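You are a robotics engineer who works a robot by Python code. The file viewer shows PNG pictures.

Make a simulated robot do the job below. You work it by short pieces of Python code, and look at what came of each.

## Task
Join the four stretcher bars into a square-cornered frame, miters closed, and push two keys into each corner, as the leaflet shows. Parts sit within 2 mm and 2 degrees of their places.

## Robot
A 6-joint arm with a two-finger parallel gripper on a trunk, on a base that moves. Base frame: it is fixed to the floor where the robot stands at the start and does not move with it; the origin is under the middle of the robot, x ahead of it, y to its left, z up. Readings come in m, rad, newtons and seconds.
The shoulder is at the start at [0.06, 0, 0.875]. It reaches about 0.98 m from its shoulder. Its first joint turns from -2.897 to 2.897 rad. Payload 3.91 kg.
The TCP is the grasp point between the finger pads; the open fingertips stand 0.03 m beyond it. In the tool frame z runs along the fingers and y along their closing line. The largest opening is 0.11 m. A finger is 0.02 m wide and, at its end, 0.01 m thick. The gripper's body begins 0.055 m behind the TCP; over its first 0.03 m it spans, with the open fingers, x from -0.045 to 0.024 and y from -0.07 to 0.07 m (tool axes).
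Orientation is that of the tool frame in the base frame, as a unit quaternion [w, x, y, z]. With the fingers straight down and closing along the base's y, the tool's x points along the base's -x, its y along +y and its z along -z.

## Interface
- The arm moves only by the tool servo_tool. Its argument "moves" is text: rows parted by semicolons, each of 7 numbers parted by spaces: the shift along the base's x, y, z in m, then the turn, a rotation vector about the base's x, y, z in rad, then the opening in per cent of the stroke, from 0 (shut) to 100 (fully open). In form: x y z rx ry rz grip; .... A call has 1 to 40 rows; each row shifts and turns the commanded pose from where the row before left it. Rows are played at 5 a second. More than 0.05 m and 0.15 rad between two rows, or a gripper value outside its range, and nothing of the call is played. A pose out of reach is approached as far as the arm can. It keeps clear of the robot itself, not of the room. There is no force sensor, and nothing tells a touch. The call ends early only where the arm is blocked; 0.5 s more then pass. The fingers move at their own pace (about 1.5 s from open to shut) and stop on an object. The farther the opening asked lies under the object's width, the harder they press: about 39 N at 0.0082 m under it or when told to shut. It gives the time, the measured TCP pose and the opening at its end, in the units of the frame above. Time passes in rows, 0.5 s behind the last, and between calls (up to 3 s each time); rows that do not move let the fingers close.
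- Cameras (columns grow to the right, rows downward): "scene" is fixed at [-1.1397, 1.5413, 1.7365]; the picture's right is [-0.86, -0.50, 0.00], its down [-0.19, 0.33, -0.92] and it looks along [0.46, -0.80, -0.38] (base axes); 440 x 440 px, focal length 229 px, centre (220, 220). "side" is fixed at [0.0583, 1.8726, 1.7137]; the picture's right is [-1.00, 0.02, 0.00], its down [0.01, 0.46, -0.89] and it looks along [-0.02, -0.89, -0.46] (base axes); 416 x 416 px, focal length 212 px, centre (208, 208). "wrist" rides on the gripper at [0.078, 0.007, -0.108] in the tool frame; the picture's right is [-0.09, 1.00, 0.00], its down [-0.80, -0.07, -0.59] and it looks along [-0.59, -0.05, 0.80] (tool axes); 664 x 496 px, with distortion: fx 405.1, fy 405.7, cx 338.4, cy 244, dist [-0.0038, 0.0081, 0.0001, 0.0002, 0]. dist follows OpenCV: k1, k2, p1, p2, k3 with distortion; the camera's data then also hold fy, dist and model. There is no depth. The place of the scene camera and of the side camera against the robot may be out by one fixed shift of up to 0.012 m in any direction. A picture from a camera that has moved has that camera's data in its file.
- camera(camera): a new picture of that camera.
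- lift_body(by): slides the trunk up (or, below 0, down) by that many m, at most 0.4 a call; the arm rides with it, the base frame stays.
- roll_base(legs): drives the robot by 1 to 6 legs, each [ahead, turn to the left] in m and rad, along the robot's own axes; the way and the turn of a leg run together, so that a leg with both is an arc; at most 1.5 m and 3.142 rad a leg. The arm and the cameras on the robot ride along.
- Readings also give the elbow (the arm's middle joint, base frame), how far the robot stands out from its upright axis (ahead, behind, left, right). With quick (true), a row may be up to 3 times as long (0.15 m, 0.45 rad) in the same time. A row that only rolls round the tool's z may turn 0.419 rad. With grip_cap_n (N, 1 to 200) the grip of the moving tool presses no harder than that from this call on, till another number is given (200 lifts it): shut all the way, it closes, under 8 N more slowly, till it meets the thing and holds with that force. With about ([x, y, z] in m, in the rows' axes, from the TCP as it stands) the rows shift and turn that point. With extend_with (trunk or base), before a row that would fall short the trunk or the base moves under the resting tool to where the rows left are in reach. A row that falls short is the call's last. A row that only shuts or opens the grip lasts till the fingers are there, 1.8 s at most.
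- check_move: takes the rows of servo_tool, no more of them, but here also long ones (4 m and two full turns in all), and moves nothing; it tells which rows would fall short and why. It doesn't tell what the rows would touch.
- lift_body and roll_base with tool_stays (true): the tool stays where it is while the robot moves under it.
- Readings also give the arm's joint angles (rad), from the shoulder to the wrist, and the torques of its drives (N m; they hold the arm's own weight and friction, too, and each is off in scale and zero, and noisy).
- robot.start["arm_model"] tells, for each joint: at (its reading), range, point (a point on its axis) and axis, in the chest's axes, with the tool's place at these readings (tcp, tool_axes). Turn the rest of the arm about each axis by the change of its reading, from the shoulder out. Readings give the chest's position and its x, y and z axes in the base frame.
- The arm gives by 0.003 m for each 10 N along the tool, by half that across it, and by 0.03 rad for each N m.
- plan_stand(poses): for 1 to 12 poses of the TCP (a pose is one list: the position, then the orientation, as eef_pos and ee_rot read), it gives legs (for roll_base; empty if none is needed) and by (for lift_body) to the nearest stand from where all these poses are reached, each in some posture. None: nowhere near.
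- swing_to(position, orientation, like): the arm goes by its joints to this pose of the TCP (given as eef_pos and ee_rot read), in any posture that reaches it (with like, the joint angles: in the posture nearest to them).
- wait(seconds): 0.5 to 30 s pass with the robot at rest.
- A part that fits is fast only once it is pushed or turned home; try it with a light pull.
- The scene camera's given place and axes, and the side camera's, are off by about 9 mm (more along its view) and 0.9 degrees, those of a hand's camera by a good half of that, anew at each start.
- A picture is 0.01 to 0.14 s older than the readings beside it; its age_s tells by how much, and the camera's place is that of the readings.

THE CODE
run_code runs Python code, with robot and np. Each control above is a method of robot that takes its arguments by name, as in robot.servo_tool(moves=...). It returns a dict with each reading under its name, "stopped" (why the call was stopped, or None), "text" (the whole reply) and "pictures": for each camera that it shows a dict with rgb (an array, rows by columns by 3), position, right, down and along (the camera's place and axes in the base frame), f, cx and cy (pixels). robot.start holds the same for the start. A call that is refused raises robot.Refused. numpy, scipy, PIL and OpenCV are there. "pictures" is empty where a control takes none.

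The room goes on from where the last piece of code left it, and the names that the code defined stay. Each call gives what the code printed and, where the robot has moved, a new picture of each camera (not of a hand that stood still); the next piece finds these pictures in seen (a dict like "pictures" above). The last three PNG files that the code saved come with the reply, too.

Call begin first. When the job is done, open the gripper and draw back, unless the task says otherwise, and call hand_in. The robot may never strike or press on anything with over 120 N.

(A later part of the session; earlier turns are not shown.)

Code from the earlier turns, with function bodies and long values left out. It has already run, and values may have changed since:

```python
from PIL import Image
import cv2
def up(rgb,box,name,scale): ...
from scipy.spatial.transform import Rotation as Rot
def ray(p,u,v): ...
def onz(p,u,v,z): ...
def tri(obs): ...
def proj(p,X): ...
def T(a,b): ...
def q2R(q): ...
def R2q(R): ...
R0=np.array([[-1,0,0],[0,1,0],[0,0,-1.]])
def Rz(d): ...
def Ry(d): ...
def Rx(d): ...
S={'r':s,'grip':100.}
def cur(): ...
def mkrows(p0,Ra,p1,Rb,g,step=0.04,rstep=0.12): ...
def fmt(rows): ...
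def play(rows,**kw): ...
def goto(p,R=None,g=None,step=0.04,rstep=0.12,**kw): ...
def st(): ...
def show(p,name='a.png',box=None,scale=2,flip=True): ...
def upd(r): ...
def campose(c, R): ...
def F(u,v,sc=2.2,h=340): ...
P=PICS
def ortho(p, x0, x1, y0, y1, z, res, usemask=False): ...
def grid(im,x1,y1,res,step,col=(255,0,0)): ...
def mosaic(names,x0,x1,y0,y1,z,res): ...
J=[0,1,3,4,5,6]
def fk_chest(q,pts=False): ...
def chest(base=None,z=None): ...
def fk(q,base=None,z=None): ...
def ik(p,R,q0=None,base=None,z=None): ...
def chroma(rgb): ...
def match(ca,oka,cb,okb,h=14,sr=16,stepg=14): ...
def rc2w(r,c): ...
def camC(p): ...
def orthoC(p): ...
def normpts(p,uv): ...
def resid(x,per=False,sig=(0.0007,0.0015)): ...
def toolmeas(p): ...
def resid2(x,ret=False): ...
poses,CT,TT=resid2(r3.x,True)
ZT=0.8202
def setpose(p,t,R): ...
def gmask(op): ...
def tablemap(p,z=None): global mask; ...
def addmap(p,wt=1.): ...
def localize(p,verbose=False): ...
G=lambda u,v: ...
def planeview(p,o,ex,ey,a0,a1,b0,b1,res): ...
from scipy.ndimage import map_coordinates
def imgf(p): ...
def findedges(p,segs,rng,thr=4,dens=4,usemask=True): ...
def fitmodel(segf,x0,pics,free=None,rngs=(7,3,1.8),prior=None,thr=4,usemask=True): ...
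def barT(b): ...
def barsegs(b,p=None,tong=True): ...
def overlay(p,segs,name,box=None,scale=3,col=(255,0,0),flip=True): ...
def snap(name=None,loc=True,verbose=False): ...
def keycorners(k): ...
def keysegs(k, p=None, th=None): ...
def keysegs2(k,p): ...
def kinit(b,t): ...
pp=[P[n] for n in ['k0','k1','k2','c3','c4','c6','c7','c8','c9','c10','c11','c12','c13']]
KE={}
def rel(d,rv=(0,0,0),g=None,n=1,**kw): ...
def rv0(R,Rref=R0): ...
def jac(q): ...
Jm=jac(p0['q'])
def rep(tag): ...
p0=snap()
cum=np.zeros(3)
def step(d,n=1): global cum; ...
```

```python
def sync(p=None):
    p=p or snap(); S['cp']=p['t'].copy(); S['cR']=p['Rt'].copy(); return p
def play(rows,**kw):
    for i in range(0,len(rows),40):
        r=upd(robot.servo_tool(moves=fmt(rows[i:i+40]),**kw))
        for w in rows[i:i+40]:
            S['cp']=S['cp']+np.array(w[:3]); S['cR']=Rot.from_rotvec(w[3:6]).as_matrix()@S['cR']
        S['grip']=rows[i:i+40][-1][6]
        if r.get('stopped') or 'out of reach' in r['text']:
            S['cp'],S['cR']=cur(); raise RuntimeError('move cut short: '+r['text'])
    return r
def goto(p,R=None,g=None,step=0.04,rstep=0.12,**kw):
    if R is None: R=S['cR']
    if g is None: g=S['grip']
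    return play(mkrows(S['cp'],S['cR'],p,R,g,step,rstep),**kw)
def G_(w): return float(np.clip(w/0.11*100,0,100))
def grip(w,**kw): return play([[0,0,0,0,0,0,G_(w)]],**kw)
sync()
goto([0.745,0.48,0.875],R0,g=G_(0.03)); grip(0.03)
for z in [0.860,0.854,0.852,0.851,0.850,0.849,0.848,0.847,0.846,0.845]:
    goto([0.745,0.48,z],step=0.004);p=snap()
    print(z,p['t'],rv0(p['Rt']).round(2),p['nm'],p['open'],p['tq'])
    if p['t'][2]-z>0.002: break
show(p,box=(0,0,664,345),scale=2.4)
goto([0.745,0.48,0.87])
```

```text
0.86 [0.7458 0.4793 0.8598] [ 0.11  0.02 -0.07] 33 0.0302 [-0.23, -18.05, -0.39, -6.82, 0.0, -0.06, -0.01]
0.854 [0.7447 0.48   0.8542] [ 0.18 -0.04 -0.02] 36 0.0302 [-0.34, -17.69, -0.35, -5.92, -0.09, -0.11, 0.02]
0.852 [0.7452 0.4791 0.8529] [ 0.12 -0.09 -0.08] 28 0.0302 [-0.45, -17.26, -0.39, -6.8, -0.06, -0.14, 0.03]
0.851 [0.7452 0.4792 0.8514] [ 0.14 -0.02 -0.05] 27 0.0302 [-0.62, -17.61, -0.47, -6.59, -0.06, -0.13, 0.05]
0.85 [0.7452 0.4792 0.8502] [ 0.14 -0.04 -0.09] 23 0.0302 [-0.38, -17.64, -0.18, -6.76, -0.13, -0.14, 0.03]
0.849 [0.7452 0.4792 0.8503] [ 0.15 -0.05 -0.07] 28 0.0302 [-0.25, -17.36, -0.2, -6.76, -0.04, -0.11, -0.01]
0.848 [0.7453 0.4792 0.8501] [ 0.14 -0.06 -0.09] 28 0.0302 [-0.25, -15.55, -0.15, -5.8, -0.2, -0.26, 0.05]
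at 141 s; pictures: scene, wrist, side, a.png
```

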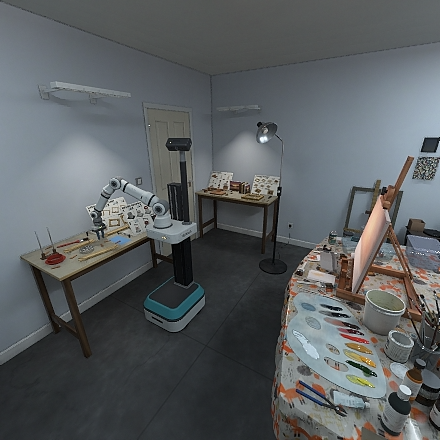

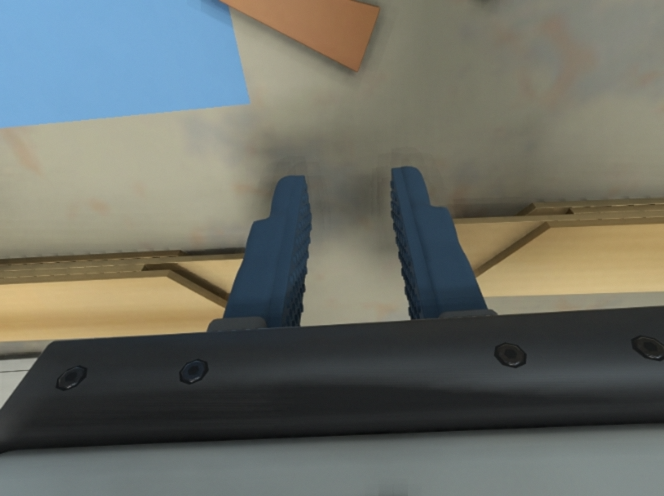

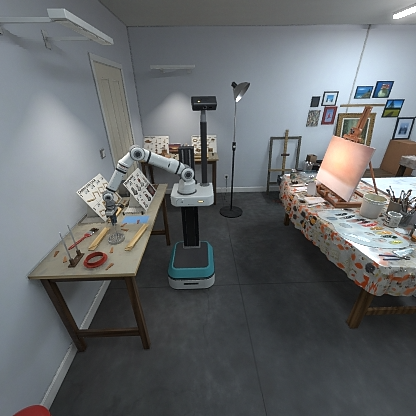

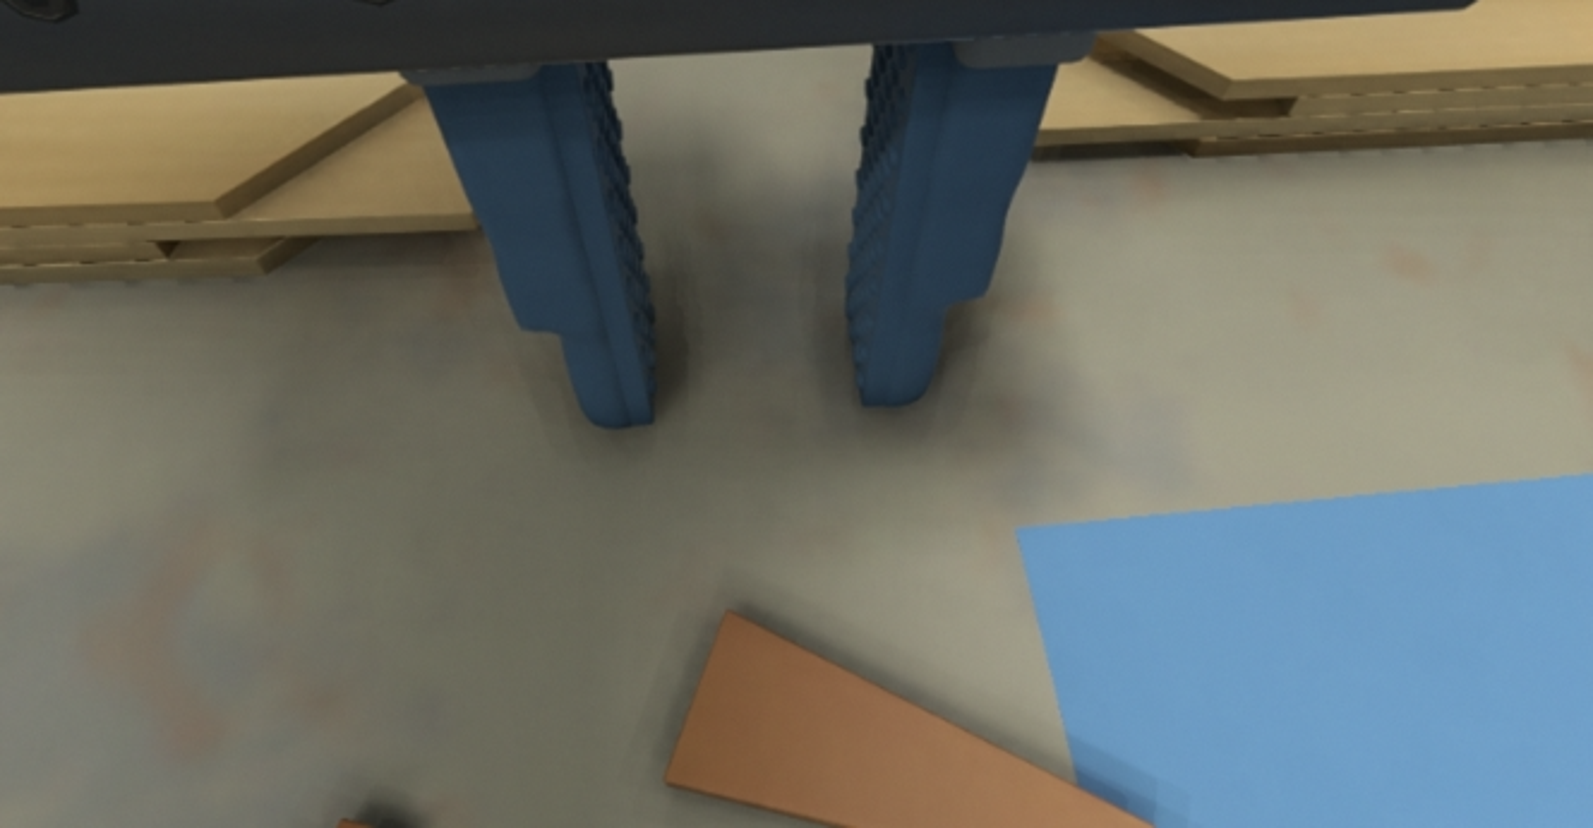

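```python
ZC=0.8502
PC={'position':TT,'right':CT[:,0],'down':CT[:,1],'along':CT[:,2],'f':405.1,'fy':405.7,'cx':338.4,'cy':244.,'dist':P['c1']['dist']}
G5=lambda u,v:F(u,v,2.4,345)
for nm,uv in[('L tip in',(652,423)),('L tip out',(582,405)),('L step in',(561,335)),('L step out',(523,329)),('L top out',(428,85)),('R tip in',(863,405)),('R tip out',(932,380)),('R step in',(946,305)),('R step out',(986,294)),('R top out',(1056,65))]:
    o,d=ray(PC,*G5(*uv)); print(nm,((o+d*(0.0095-o[0])/d[0])*1000).round(1))
bD,i=fitmodel(barsegs,[0.514,0.648,-np.pi/2+0.19,0.304,0.038,0.0198],[P[n] for n in ['s3','s4']],free=[0,1,2],rngs=(10,5,2));print(bD,i)
bA,i=fitmodel(barsegs,[1.008,-0.155,np.pi/2+0.14,0.254,0.038,0.0198],[P[n] for n in ['s0','s1','l2','l3','l5']],free=[0,1,2],rngs=(10,5,2));print(bA,i)
overlay(P['s4'],barsegs(bD),'a.png',scale=2);overlay(P['s0'],barsegs(bA),'b.png',scale=2)
# paper height
def papsegs(x,p):
    c=[np.array([x[0],x[2],ZT+x[4]]),np.array([x[1],x[2],ZT+x[4]]),np.array([x[1],x[3],ZT+x[4]]),np.array([x[0],x[3],ZT+x[4]])]
    Rr=Rz(np.degrees(x[5]));m=np.mean(c,0);c=[m+Rr@(v-m) for v in c]
    return [(c[i],c[(i+1)%4]) for i in range(4)]
print(fitmodel(papsegs,[0.513,0.713,0.335,0.445,0,0],pp,rngs=(5,2,1.5)))
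```

```text
L tip in [ 9.5 16.5 28.5]
L tip out [ 9.5 25.7 21.1]
L step in [ 9.5 25.3  1.9]
L step out [ 9.5 29.7 -0.2]
L top out [  9.5  29.6 -42.4]
R tip in [  9.5 -15.5  28.1]
R tip out [  9.5 -25.3  21.9]
R step in [  9.5 -24.4   1.5]
R step out [  9.5 -29.4  -0.4]
R top out [  9.5 -29.2 -40.2]
[ 0.5136  0.6479 -1.3847  0.304   0.038   0.0198] {'n': 26, 'med': 0.96, 'sd': array([ 9.03, 49.18,  2.74])}
[ 1.0075 -0.1553  1.7047  0.254   0.038   0.0198] {'n': 433, 'med': 0.18, 'sd': array([0.04, 0.11, 0.58])}
(array([0.5159, 0.7156, 0.3347, 0.4445, 0.0004, 0.005 ]), {'n': 1526, 'med': 0.08, 'sd': array([0.02, 0.03, 0.03, 0.02, 0.06, 0.19])})
at 141 s; pictures: a.png, b.png
```

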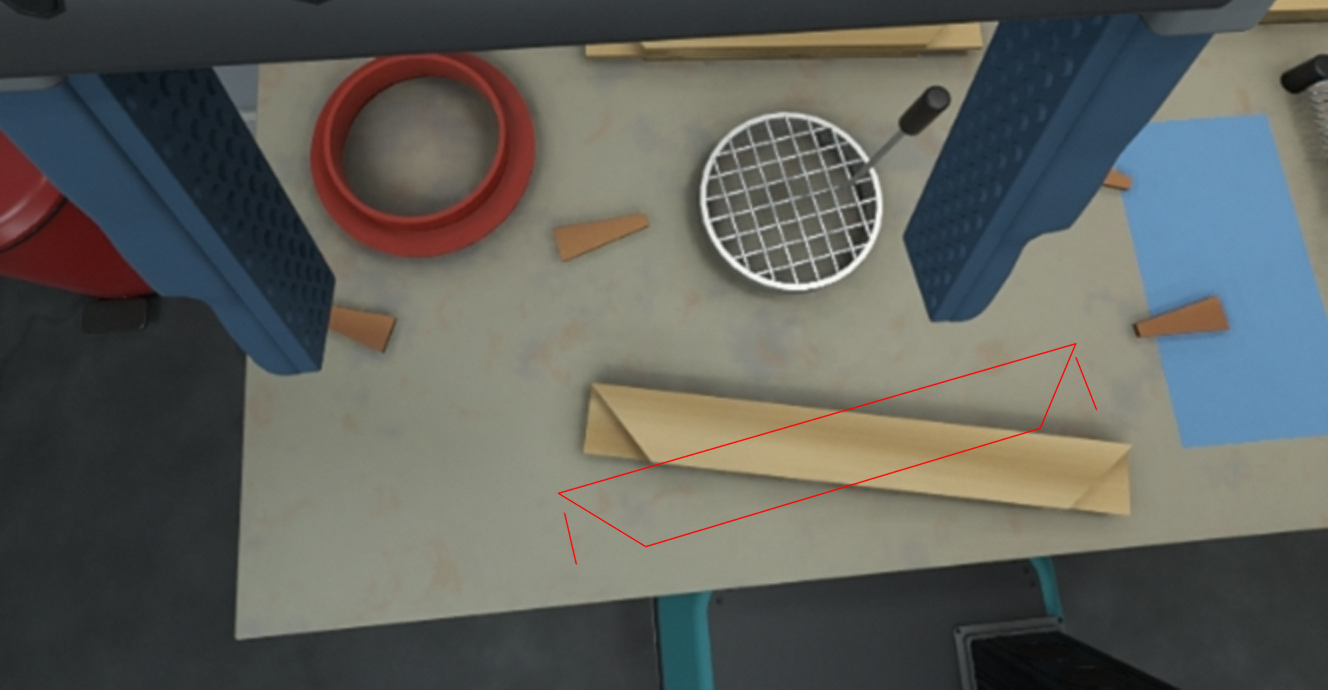

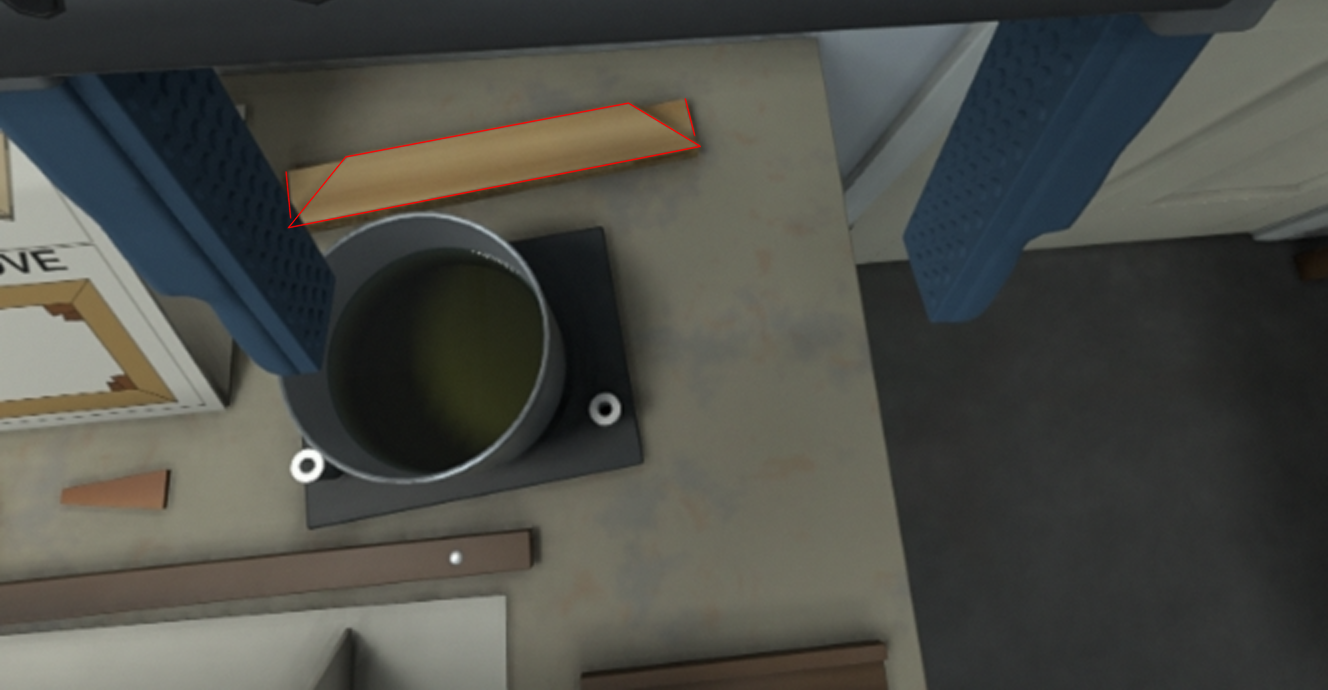

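```python
bD,i=fitmodel(barsegs,[0.514,0.648,-np.pi/2-0.19,0.304,0.038,0.0198],[P[n] for n in ['s3','s4']],free=[0,1,2],rngs=(10,5,2));print(bD,i)
KL,KT,KB,KH=0.056,0.0077,0.021,0.0043
KV=np.array([(0,-KB/2),(KL,-KT/2),(KL,KT/2),(0,KB/2)])
def kpose(k): # k = x,y,z(mid thickness, butt centre),yaw,pitch(tip up +),roll
    return np.array(k[:3]),Rot.from_euler('ZYX',[k[3],-k[4],k[5]]).as_matrix()
def ksegf(k0,umax=KL,umin=0.,frame=None):
    def sf(k,p):
        def W_(kk):
            o,R=kpose(kk)
            if frame=='tool':
                Rb=p['Rt']@R0.T; o=p['t']+Rb@o; R=Rb@R
            return o,R
        o,R=W_(k);o0,Rr=W_(k0);out=[]
        for i in range(4):
            a,b=KV[i].copy(),KV[(i+1)%4].copy()
            n=Rr@np.array([(b-a)[1],-(b-a)[0],0]);n/=np.linalg.norm(n);v=p['position']-(o0+Rr@np.r_[(a+b)/2,0]);v/=np.linalg.norm(v)
            if i in(0,2):
                lo,hi=(a,b) if i==0 else (b,a); a,b=lo+(hi-lo)*umin/KL,lo+(hi-lo)*umax/KL
            elif (i==1 and umax<KL) : continue
            a,b=a+(b-a)*0.06,b-(b-a)*0.06
            top=(o+R@np.r_[a,KH/2],o+R@np.r_[b,KH/2]);bot=(o+R@np.r_[a,-KH/2],o+R@np.r_[b,-KH/2])
            if n@v<0.03: out.append(top)
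            elif n@v>0.28: out+=[top,bot]
            else: out.append(bot)
        return out
    return sf
def fitkey(k0,pics,free=(0,1,3),rngs=(8,4,2,1.5),**kw):
    k=np.array(k0,float)
    for r_ in rngs: k,i=fitmodel(ksegf(k,**kw),k,pics,free=list(free),rngs=(r_,),usemask=False)
    return k,i
def kflat(x,y,yaw,dz=0.): return np.array([x,y,ZT+0.0003+KH/2+dz,yaw,0,0])
KEY={n:kflat(*KE[n][:3]) for n in 'abc'}
def Ryaw(a): return Rz(np.degrees(a))@R0
def kdir(k): return np.array([np.cos(k[3]),np.sin(k[3]),0])
def settle(target,tol=0.0005,n=3,zfree=False):
    # visual correction of the commanded pose toward a true target
    for i in range(n):
        p=snap(); e=np.array(target)-p['t']
        if zfree: e[2]=0
        if np.abs(e).max()<tol: break
        rel(e)
    else: p=snap()
    return p
k=KEY['a'];R=Ryaw(k[3]);t=np.r_[k[:2],0]+kdir(k)*0.002
goto([0.72,0.47,0.90],g=G_(0.034))
goto([t[0],t[1],0.90],R); goto([t[0],t[1],ZC+0.015]);p=snap(verbose=True)
k,i=fitkey(k,[p]);print(k,i,KEY['a'])
overlay(p,ksegf(k)(k,p),'a.png',box=(200,50,500,345),scale=4)
st()
```

```text
[ 0.5132  0.6413 -1.7598  0.304   0.038   0.0198] {'n': 295, 'med': 0.09, 'sd': array([0.03, 0.1 , 0.38])}
n 40 corr [ 0.35  0.41  0.59 -0.43  0.11 -0.31] sd [0.1  0.11 0.11 1.05 0.86 0.64] med 0.27
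[ 0.6975  0.4906  0.8226 -2.0012  0.      0.    ] {'n': 67, 'med': 0.22, 'sd': array([0.11, 0.07, 3.07])} [ 0.697   0.4904  0.8226 -1.9941  0.      0.    ]
t 147.1 p [0.6953 0.4885 0.8655] rot(deg vs R0) [  -0.06   -0.1  -114.08] open 0.0342 q [ 1.11  0.9   0.    1.72 -0.    0.52  2.46] base [0.2011, 0.1832, 1.574] chest [0.201 0.18  1.154]
at 147 s; pictures: scene, wrist, side, a.png
```

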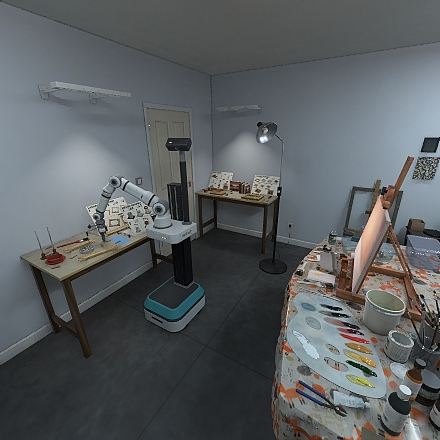

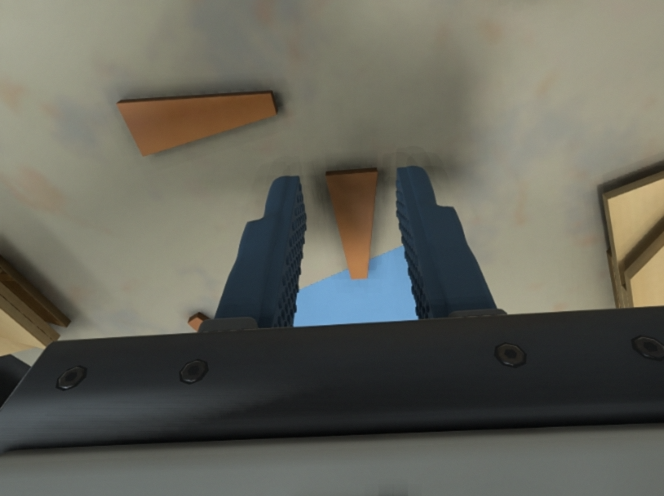

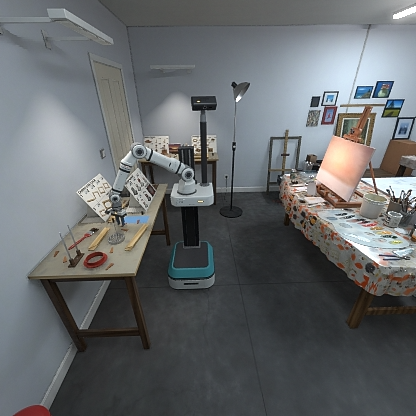

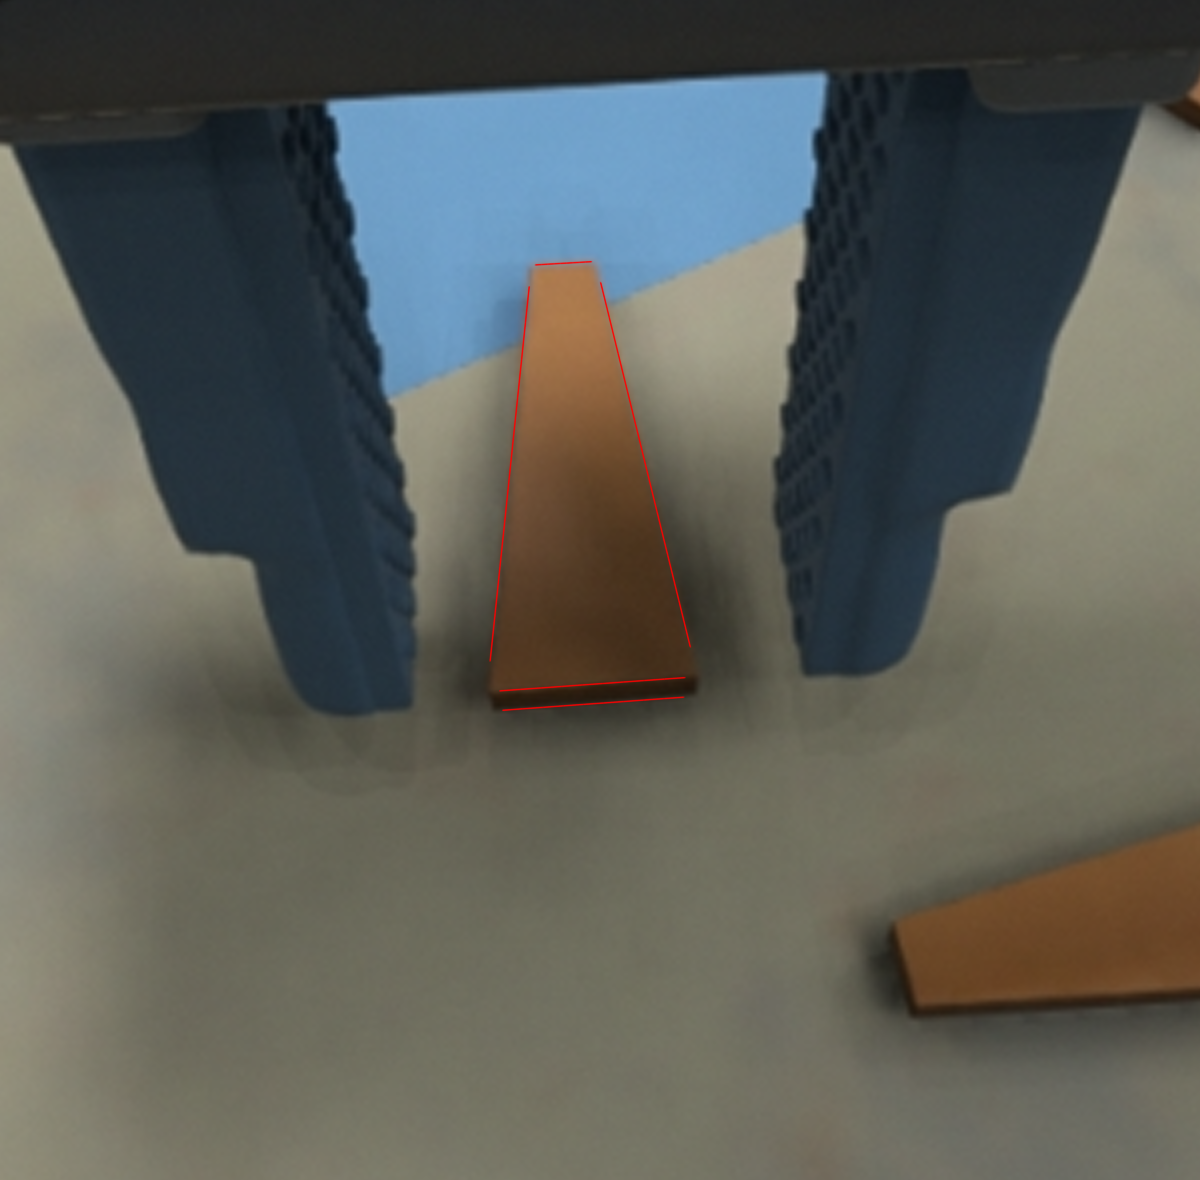

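```python
def intool(k,p):
    Rb=p['Rt']@R0.T;o,R=kpose(k);e=Rot.from_matrix(Rb.T@R).as_euler('ZYX')
    return np.r_[Rb.T@(o-p['t']),e[0],-e[1],e[2]]
def toworld(kt,t,Rt):
    Rb=Rt@R0.T;o,R=kpose(kt);e=Rot.from_matrix(Rb@R).as_euler('ZYX')
    return np.r_[t+Rb@o,e[0],-e[1],e[2]]
def kp(k): return str((np.array(k[:3])*1000).round(2))+str(np.degrees(k[3:]).round(2))
t=np.r_[k[:2],ZC+0.0004]-kdir(k)*0.003
goto(t,step=0.005);p=snap();print(p['t']-t)
k,i=fitkey(k,[p],rngs=(3,1.5));kt0=intool(k,p);print('before',kp(kt0),i)
grip(0,grip_cap_n=15);p=snap();print(p['open'],p['t']-t)
kt1,i=fitkey(kt0,[p],free=(0,1,3,4),rngs=(4,2,1.5),frame='tool');print('gripped',kp(kt1),i)
rel((0,0,0.01),n=3);p=snap();print(p['open'],p['t']-t)
kt2,i=fitkey(kt1,[p],free=(0,1,3,4),rngs=(4,2,1.5),frame='tool');print('lifted',kp(kt2),i)
overlay(p,ksegf(kt2,frame='tool')(kt2,p),'a.png',box=(250,150,450,345),scale=5)
```

```text
[ 0.0003  0.0011 -0.0003]
before [  3.92   0.23 -27.71][-0.51 -0.22  0.1 ] {'n': 62, 'med': 0.14, 'sd': array([0.07, 0.06, 2.27])}
0.0198 [0.0003 0.0011 0.0001]
gripped [  3.67   0.6  -27.71][-0.71 -0.56  0.1 ] {'n': 60, 'med': 0.08, 'sd': array([0.05, 0.07, 2.1 , 2.74])}
0.0198 [0.0002 0.0002 0.0107]
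lifted [  2.75   0.51 -27.71][-0.54  0.37  0.1 ] {'n': 49, 'med': 0.08, 'sd': array([0.47, 0.06, 2.13, 9.31])}
at 151 s; pictures: scene, wrist, side, a.png
```

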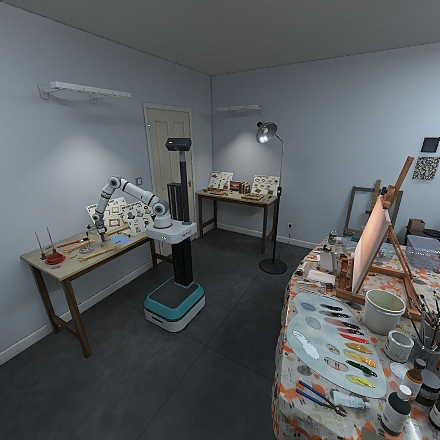

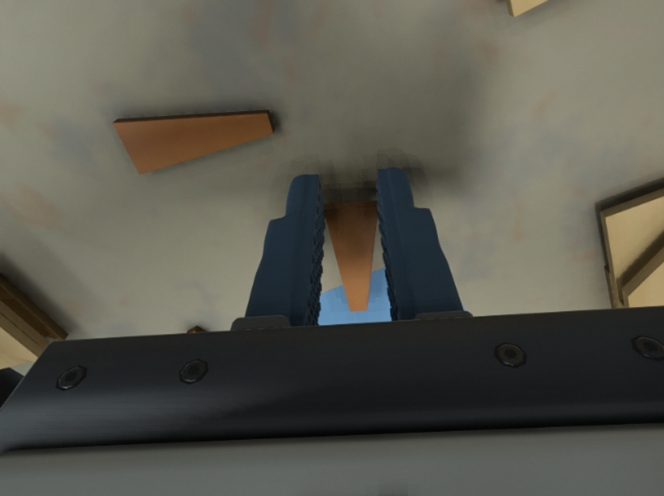

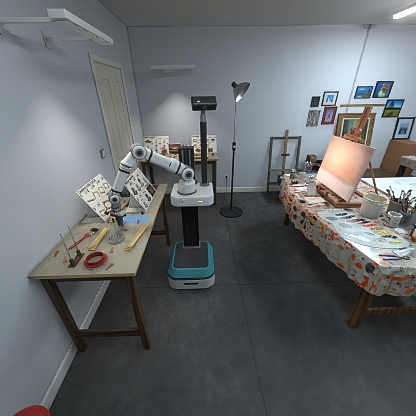

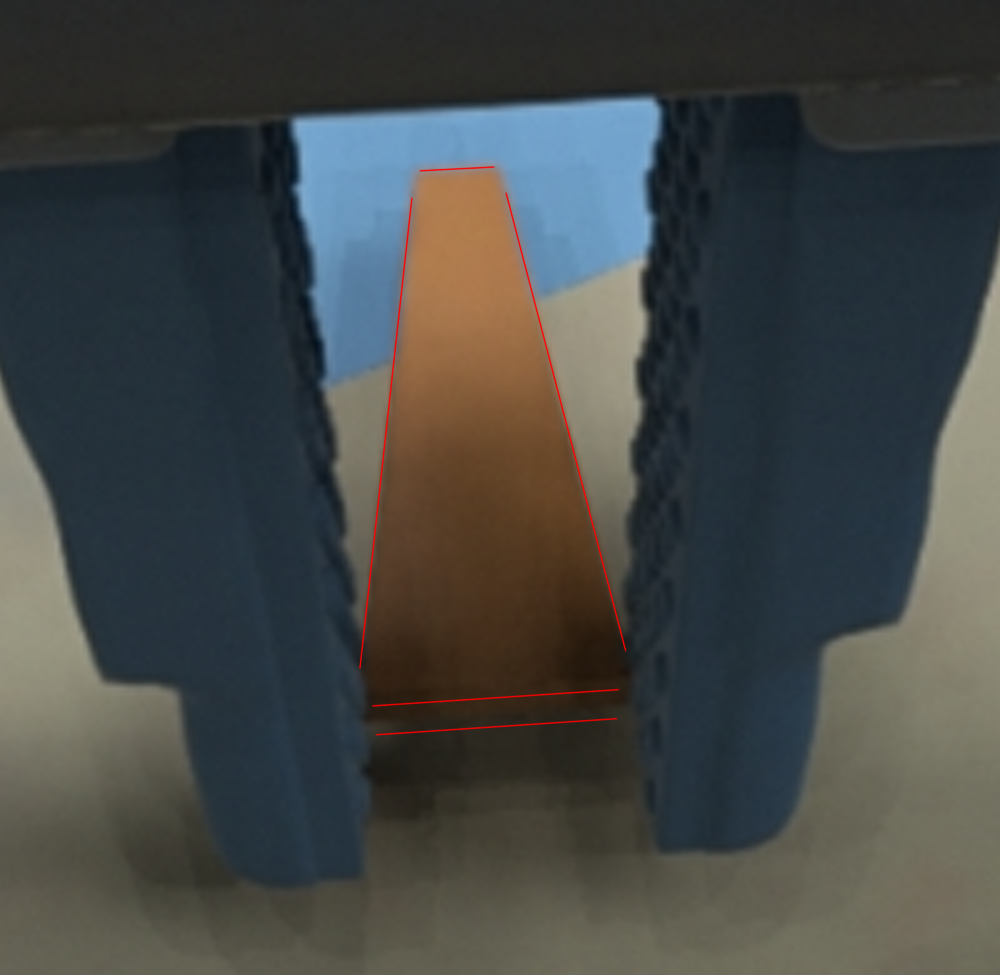

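```python
def imgf(p):
    if 'fl' not in p:
        p['fl']=cv2.GaussianBlur(p['rgb'].astype(np.float32),(0,0),0.6); p['gm']=gmask(p.get('open',0.11))
    return p['fl']
_fe=findedges
import inspect
def findedges(p,segs,rng,thr=4,dens=4,usemask=True):
    fl=imgf(p);out=[]
    ts=np.arange(-rng-1,rng+1.01,0.25);tc=ts[4:-4];wg=np.exp(-0.5*(tc/(0.8*rng))**2)
    for si,(A,B) in enumerate(segs):
        if min((A-p['position'])@p['along'],(B-p['position'])@p['along'])<0.03: continue
        n=int(np.clip(np.linalg.norm(np.diff(proj(p,np.array([A,B])),axis=0))/dens,5,80))
        tt=np.linspace(0,1,n+2)[1:-1]
        Xs=A+tt[:,None]*(B-A); uv=proj(p,Xs); tg=proj(p,Xs+1e-3*(B-A))-uv; tg/=np.linalg.norm(tg,axis=1)[:,None]; nr=np.c_[-tg[:,1],tg[:,0]]
        ok=(uv[:,0]>rng+3)&(uv[:,0]<660-rng)&(uv[:,1]>3)&(uv[:,1]<343-uv[:,0]*0.056-3)
        if usemask: ok&=p['gm'][np.clip(uv[:,1],0,495).astype(int),np.clip(uv[:,0],0,663).astype(int)]>0
        if not ok.any(): continue
        tt,uv,tg,nr=tt[ok],uv[ok],tg[ok],nr[ok]
        c=uv[:,None,None]+ts[None,:,None,None]*nr[:,None,None]+np.array([-1,0,1.])[None,None,:,None]*tg[:,None,None]
        prof=np.stack([map_coordinates(fl[...,ch],[c[...,1],c[...,0]],order=1,mode='nearest').mean(2) for ch in range(3)],-1)
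        Gm=np.linalg.norm(prof[:,8:]-prof[:,:-8],axis=2)/2/1.732
        for t_,u,nn,g,pf in zip(tt,uv,nr,Gm,prof):
            i=np.argmax(g*wg)
            while 0<i<len(g)-1 and max(g[i-1],g[i+1])>g[i]: i+=1 if g[i+1]>g[i-1] else -1
            if g[i]<thr*np.clip(pf[i+4].mean()/110,0.3,1) or i in(0,len(g)-1): continue
            lo,hi=max(0,i-4),min(len(g),i+5); w=np.clip(g[lo:hi]-0.7*g[i],0,None)
            out.append((si,t_,*(u+nn*(w@tc[lo:hi])/w.sum()),*nn))
    return np.array(out).reshape(-1,6)
kt2,i=fitkey(kt1,[p],free=(0,1,3,4),rngs=(3,2,1.5),frame='tool');print('lifted',kp(kt2),i)
def placekey(nm,x,y,yaw,kt,zt=0.90,dz=0.0004):
    R=Ryaw(yaw-kt[3]);t=np.array([x,y,0])-(R@R0.T)@np.r_[kt[:2],0]
    goto([S['cp'][0],S['cp'][1],zt]);goto([t[0],t[1],zt],R)
    zz=ZT+0.0003+KH/2+dz-kt[2]
    goto([t[0],t[1],zz+0.006]);p=snap();b=S['cp']-p['t']
    goto([t[0]+b[0],t[1]+b[1],zz+np.clip(b[2],-0.001,0.001)],step=0.003);grip(0.032)
    rel((0,0,0.015),n=2);p=snap();k,i=fitkey(kflat(x,y,yaw,dz),[p]);KEY[nm]=k;print('placed',nm,kp(k),i['n'],i['med'])
    goto([S['cp'][0],S['cp'][1],zt])
def pickkey(nm,off=0.002,zt=0.90,flip=False,cap=15,op=0.034,yawoff=0.):
    k=KEY[nm];sg=np.pi if flip else yawoff
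    def tgt(k): return np.r_[k[:2],0]+kdir(k)*off
    t=tgt(k);goto([t[0],t[1],zt],Ryaw(k[3]+sg),g=G_(op));goto([t[0],t[1],ZC+0.015]);p=snap()
    k,i=fitkey(k,[p]);assert i['n']>35 and i['med']<0.4,i
    b=S['cp']-p['t'];t=tgt(k);dz=k[2]-(ZT+0.0003+KH/2)
    goto([t[0]+b[0],t[1]+b[1],ZC+dz+0.0003+np.clip(b[2],-0.0015,0.0015)],Ryaw(k[3]+sg),step=0.005);p=snap()
    k,i=fitkey(k,[p],rngs=(3,1.5));kt=intool(k,p);print('pre',kp(kt),'z',round(p['t'][2]-ZC,5))
    grip(0,grip_cap_n=cap);rel((0,0,0.008),n=2);p=snap()
    kt,i=fitkey(kt,[p],free=(0,1,3,4),rngs=(4,2,1.5),frame='tool');print('held',kp(kt),i['n'],i['med'],p['open'])
    assert 0.017<p['open']<0.023
    return kt
placekey('a',0.69,0.405,0,kt2)
kt=pickkey('b');placekey('b',0.51,0.37,0,kt)
```

```text
lifted [  3.91   0.56 -27.71][-0.67 -0.87  0.1 ] {'n': 72, 'med': 0.1, 'sd': array([0.06, 0.09, 2.69, 2.32])}
placed a [690.14 405.56 823.05][1.49 0.   0.  ] 22 0.29
pre [ -2.87   0.17 -27.51][ 0.07 -0.24 -0.07] z -3e-05
held [ -2.66   0.33 -27.51][ 0.05 -0.67 -0.07] 73 0.12 0.02
placed b [509.2  365.6  823.05][2.05 0.   0.  ] 73 0.1
at 170 s; pictures: scene, wrist, side
```

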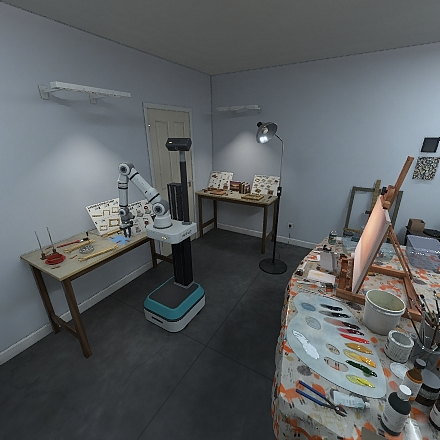

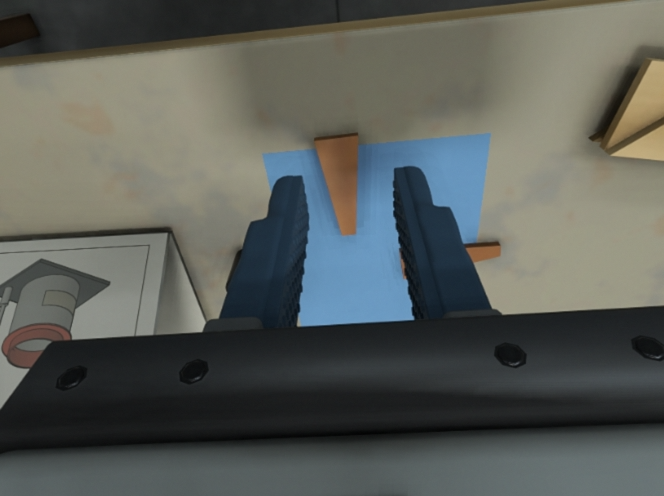

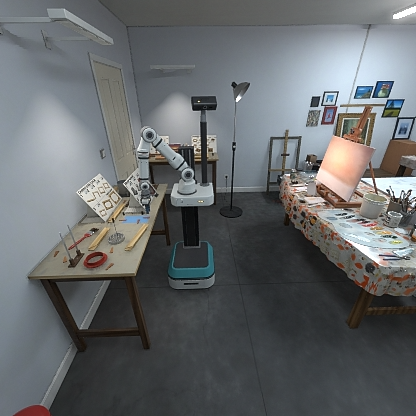

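```python
st();print(S['cp'],rv0(S['cR']));p=snap(verbose=True);print(p['t'],rv0(p['Rt']))
goto([0.60,0.42,1.0],Ry(12)@R0,g=100);p=snap('k3',verbose=True);print(p['t']-S['cp'])
Image.fromarray(grid(ortho(p,0.48,0.80,0.30,0.55,ZT+0.0047,0.0003),0.80,0.55,0.0003,0.02)).save('a.png')
```

```text
t 170.3 p [0.5123 0.3707 0.8993] rot(deg vs R0) [ 0.23 -0.46  0.11] open 0.0316 q [1.18 0.58 0.   2.44 0.   0.12 0.39] base [0.2011, 0.1832, 1.574] chest [0.203 0.18  1.154]
[0.5114 0.3702 0.9   ] [-0.      0.     -0.0458]
n 19 corr [-0.27 -0.64  0.29  0.06  0.01 -0.41] sd [0.17 0.15 0.23 0.96 0.99 0.86] med 0.14
[0.5127 0.3706 0.9004] [ 0.1641 -0.4443  0.0772]
n 78 corr [-0.14 -0.42 -0.28 -0.04  0.63  0.8 ] sd [0.19 0.19 0.14 0.83 0.94 0.44] med 0.22
[ 0.002  -0.0008  0.0002]
at 172 s; pictures: scene, wrist, side, a.png
```

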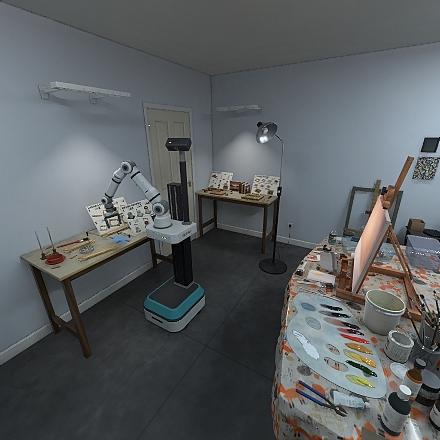

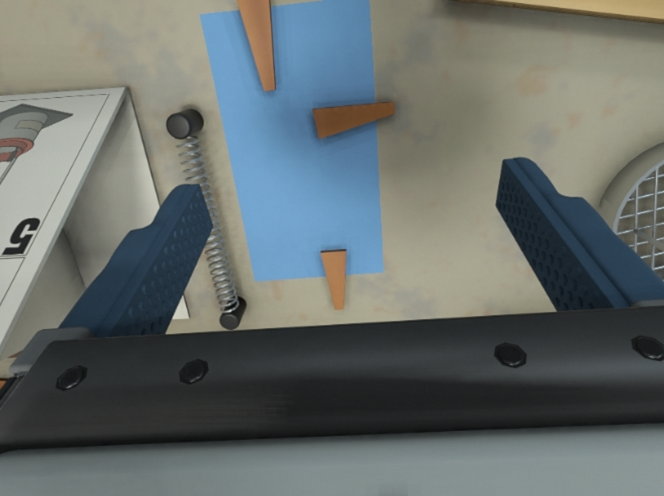

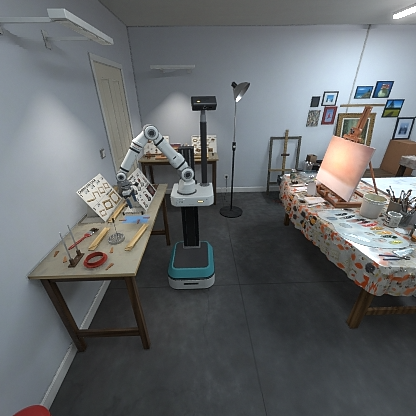

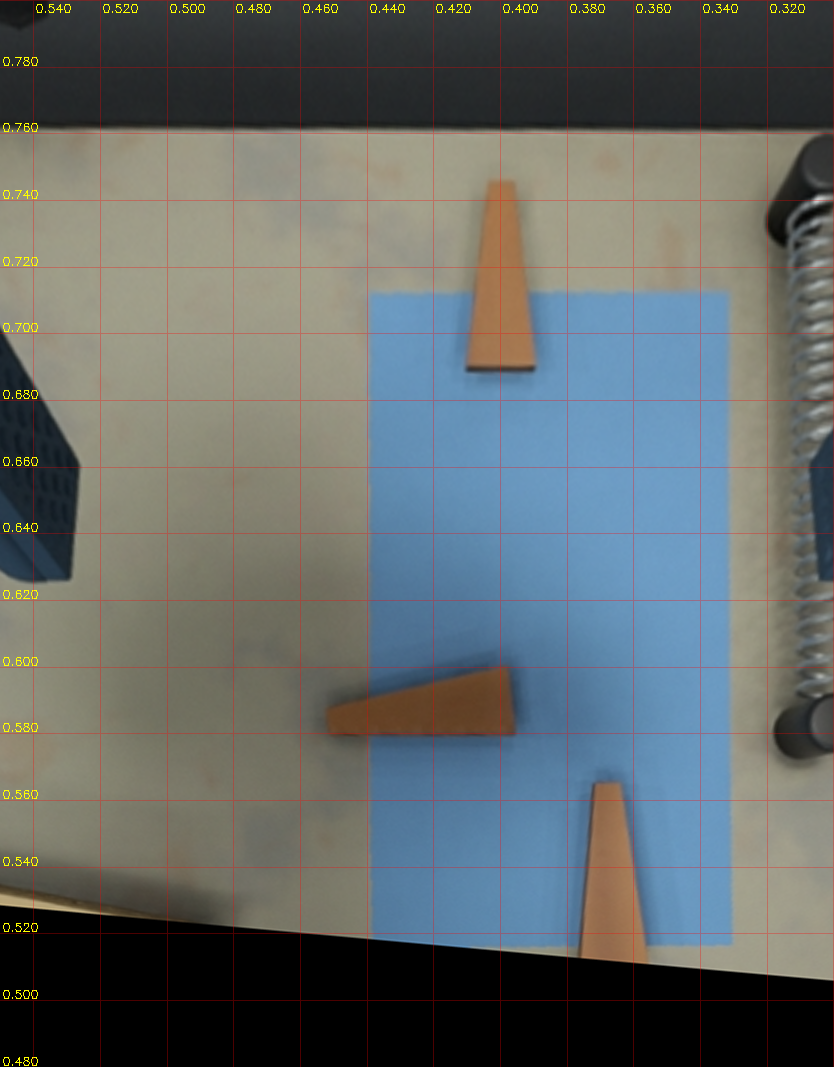

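```python
def basemove(legs=None,lift=None,stay=False):
    if legs is not None: upd(robot.roll_base(legs=legs,tool_stays=stay))
    if lift is not None: upd(robot.lift_body(by=lift,tool_stays=stay))
    return sync()
goto([0.58,0.42,1.12],R0)
basemove(legs=[[0.35,0]]);basemove(lift=-0.13,stay=True);st()
goto([0.56,0.80,1.08],Ry(8)@R0);p=snap('v0',verbose=True);show(p,'a.png',box=(0,0,664,345),scale=2.2);st()
goto([0.55,0.68,1.08],Ry(-5)@R0);p=snap('v1',verbose=True);show(p,'b.png',box=(0,0,664,345),scale=2.2);st()
goto([0.62,0.80,1.09],Rz(-70)@R0);p=snap('v2',verbose=True);show(p,'c.png',box=(0,0,664,345),scale=2.2);st()
```

```text
t 178.5 p [0.5787 0.7735 1.1189] rot(deg vs R0) [ 0.23 -0.23  0.34] open 0.1095 q [1.13 0.06 0.   1.88 0.   1.2  0.44] base [0.1978, 0.5327, 1.579] chest [0.201 0.532 1.024]
n 179 corr [-0.4  -0.34  0.01  0.28  0.03  1.15] sd [0.19 0.2  0.13 0.63 0.72 0.3 ] med 0.25
t 179.4 p [0.5591 0.802  1.0797] rot(deg vs R0) [0.   7.91 0.  ] open 0.1095 q [1.08 0.14 0.   1.9  0.07 1.22 0.47] base [0.1978, 0.5327, 1.579] chest [0.2   0.532 1.024]
n 238 corr [-0.03 -1.91 -0.19  0.02 -2.21 -0.09] sd [0.09 0.14 0.12 0.38 0.36 0.22] med 0.3
t 180.7 p [0.5515 0.6819 1.079 ] rot(deg vs R0) [-0.   -4.81  0.11] open 0.1095 q [ 1.32 -0.09  0.    2.16 -0.03  0.99  0.27] base [0.1978, 0.5328, 1.579] chest [0.201 0.533 1.024]
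n 141 corr [-0.21 -0.12 -0.11  0.08 -0.19 -1.2 ] sd [0.19 0.16 0.19 0.6  0.59 0.34] med 0.29
t 183.3 p [0.6218 0.7999 1.0883] rot(deg vs R0) [  0.     0.   -69.89] open 0.1095 q [1.12 0.2  0.   1.79 0.   1.15 1.68] base [0.1978, 0.5327, 1.579] chest [0.201 0.532 1.024]
at 183 s; pictures: scene, wrist, side, a.png, b.png, c.png
```

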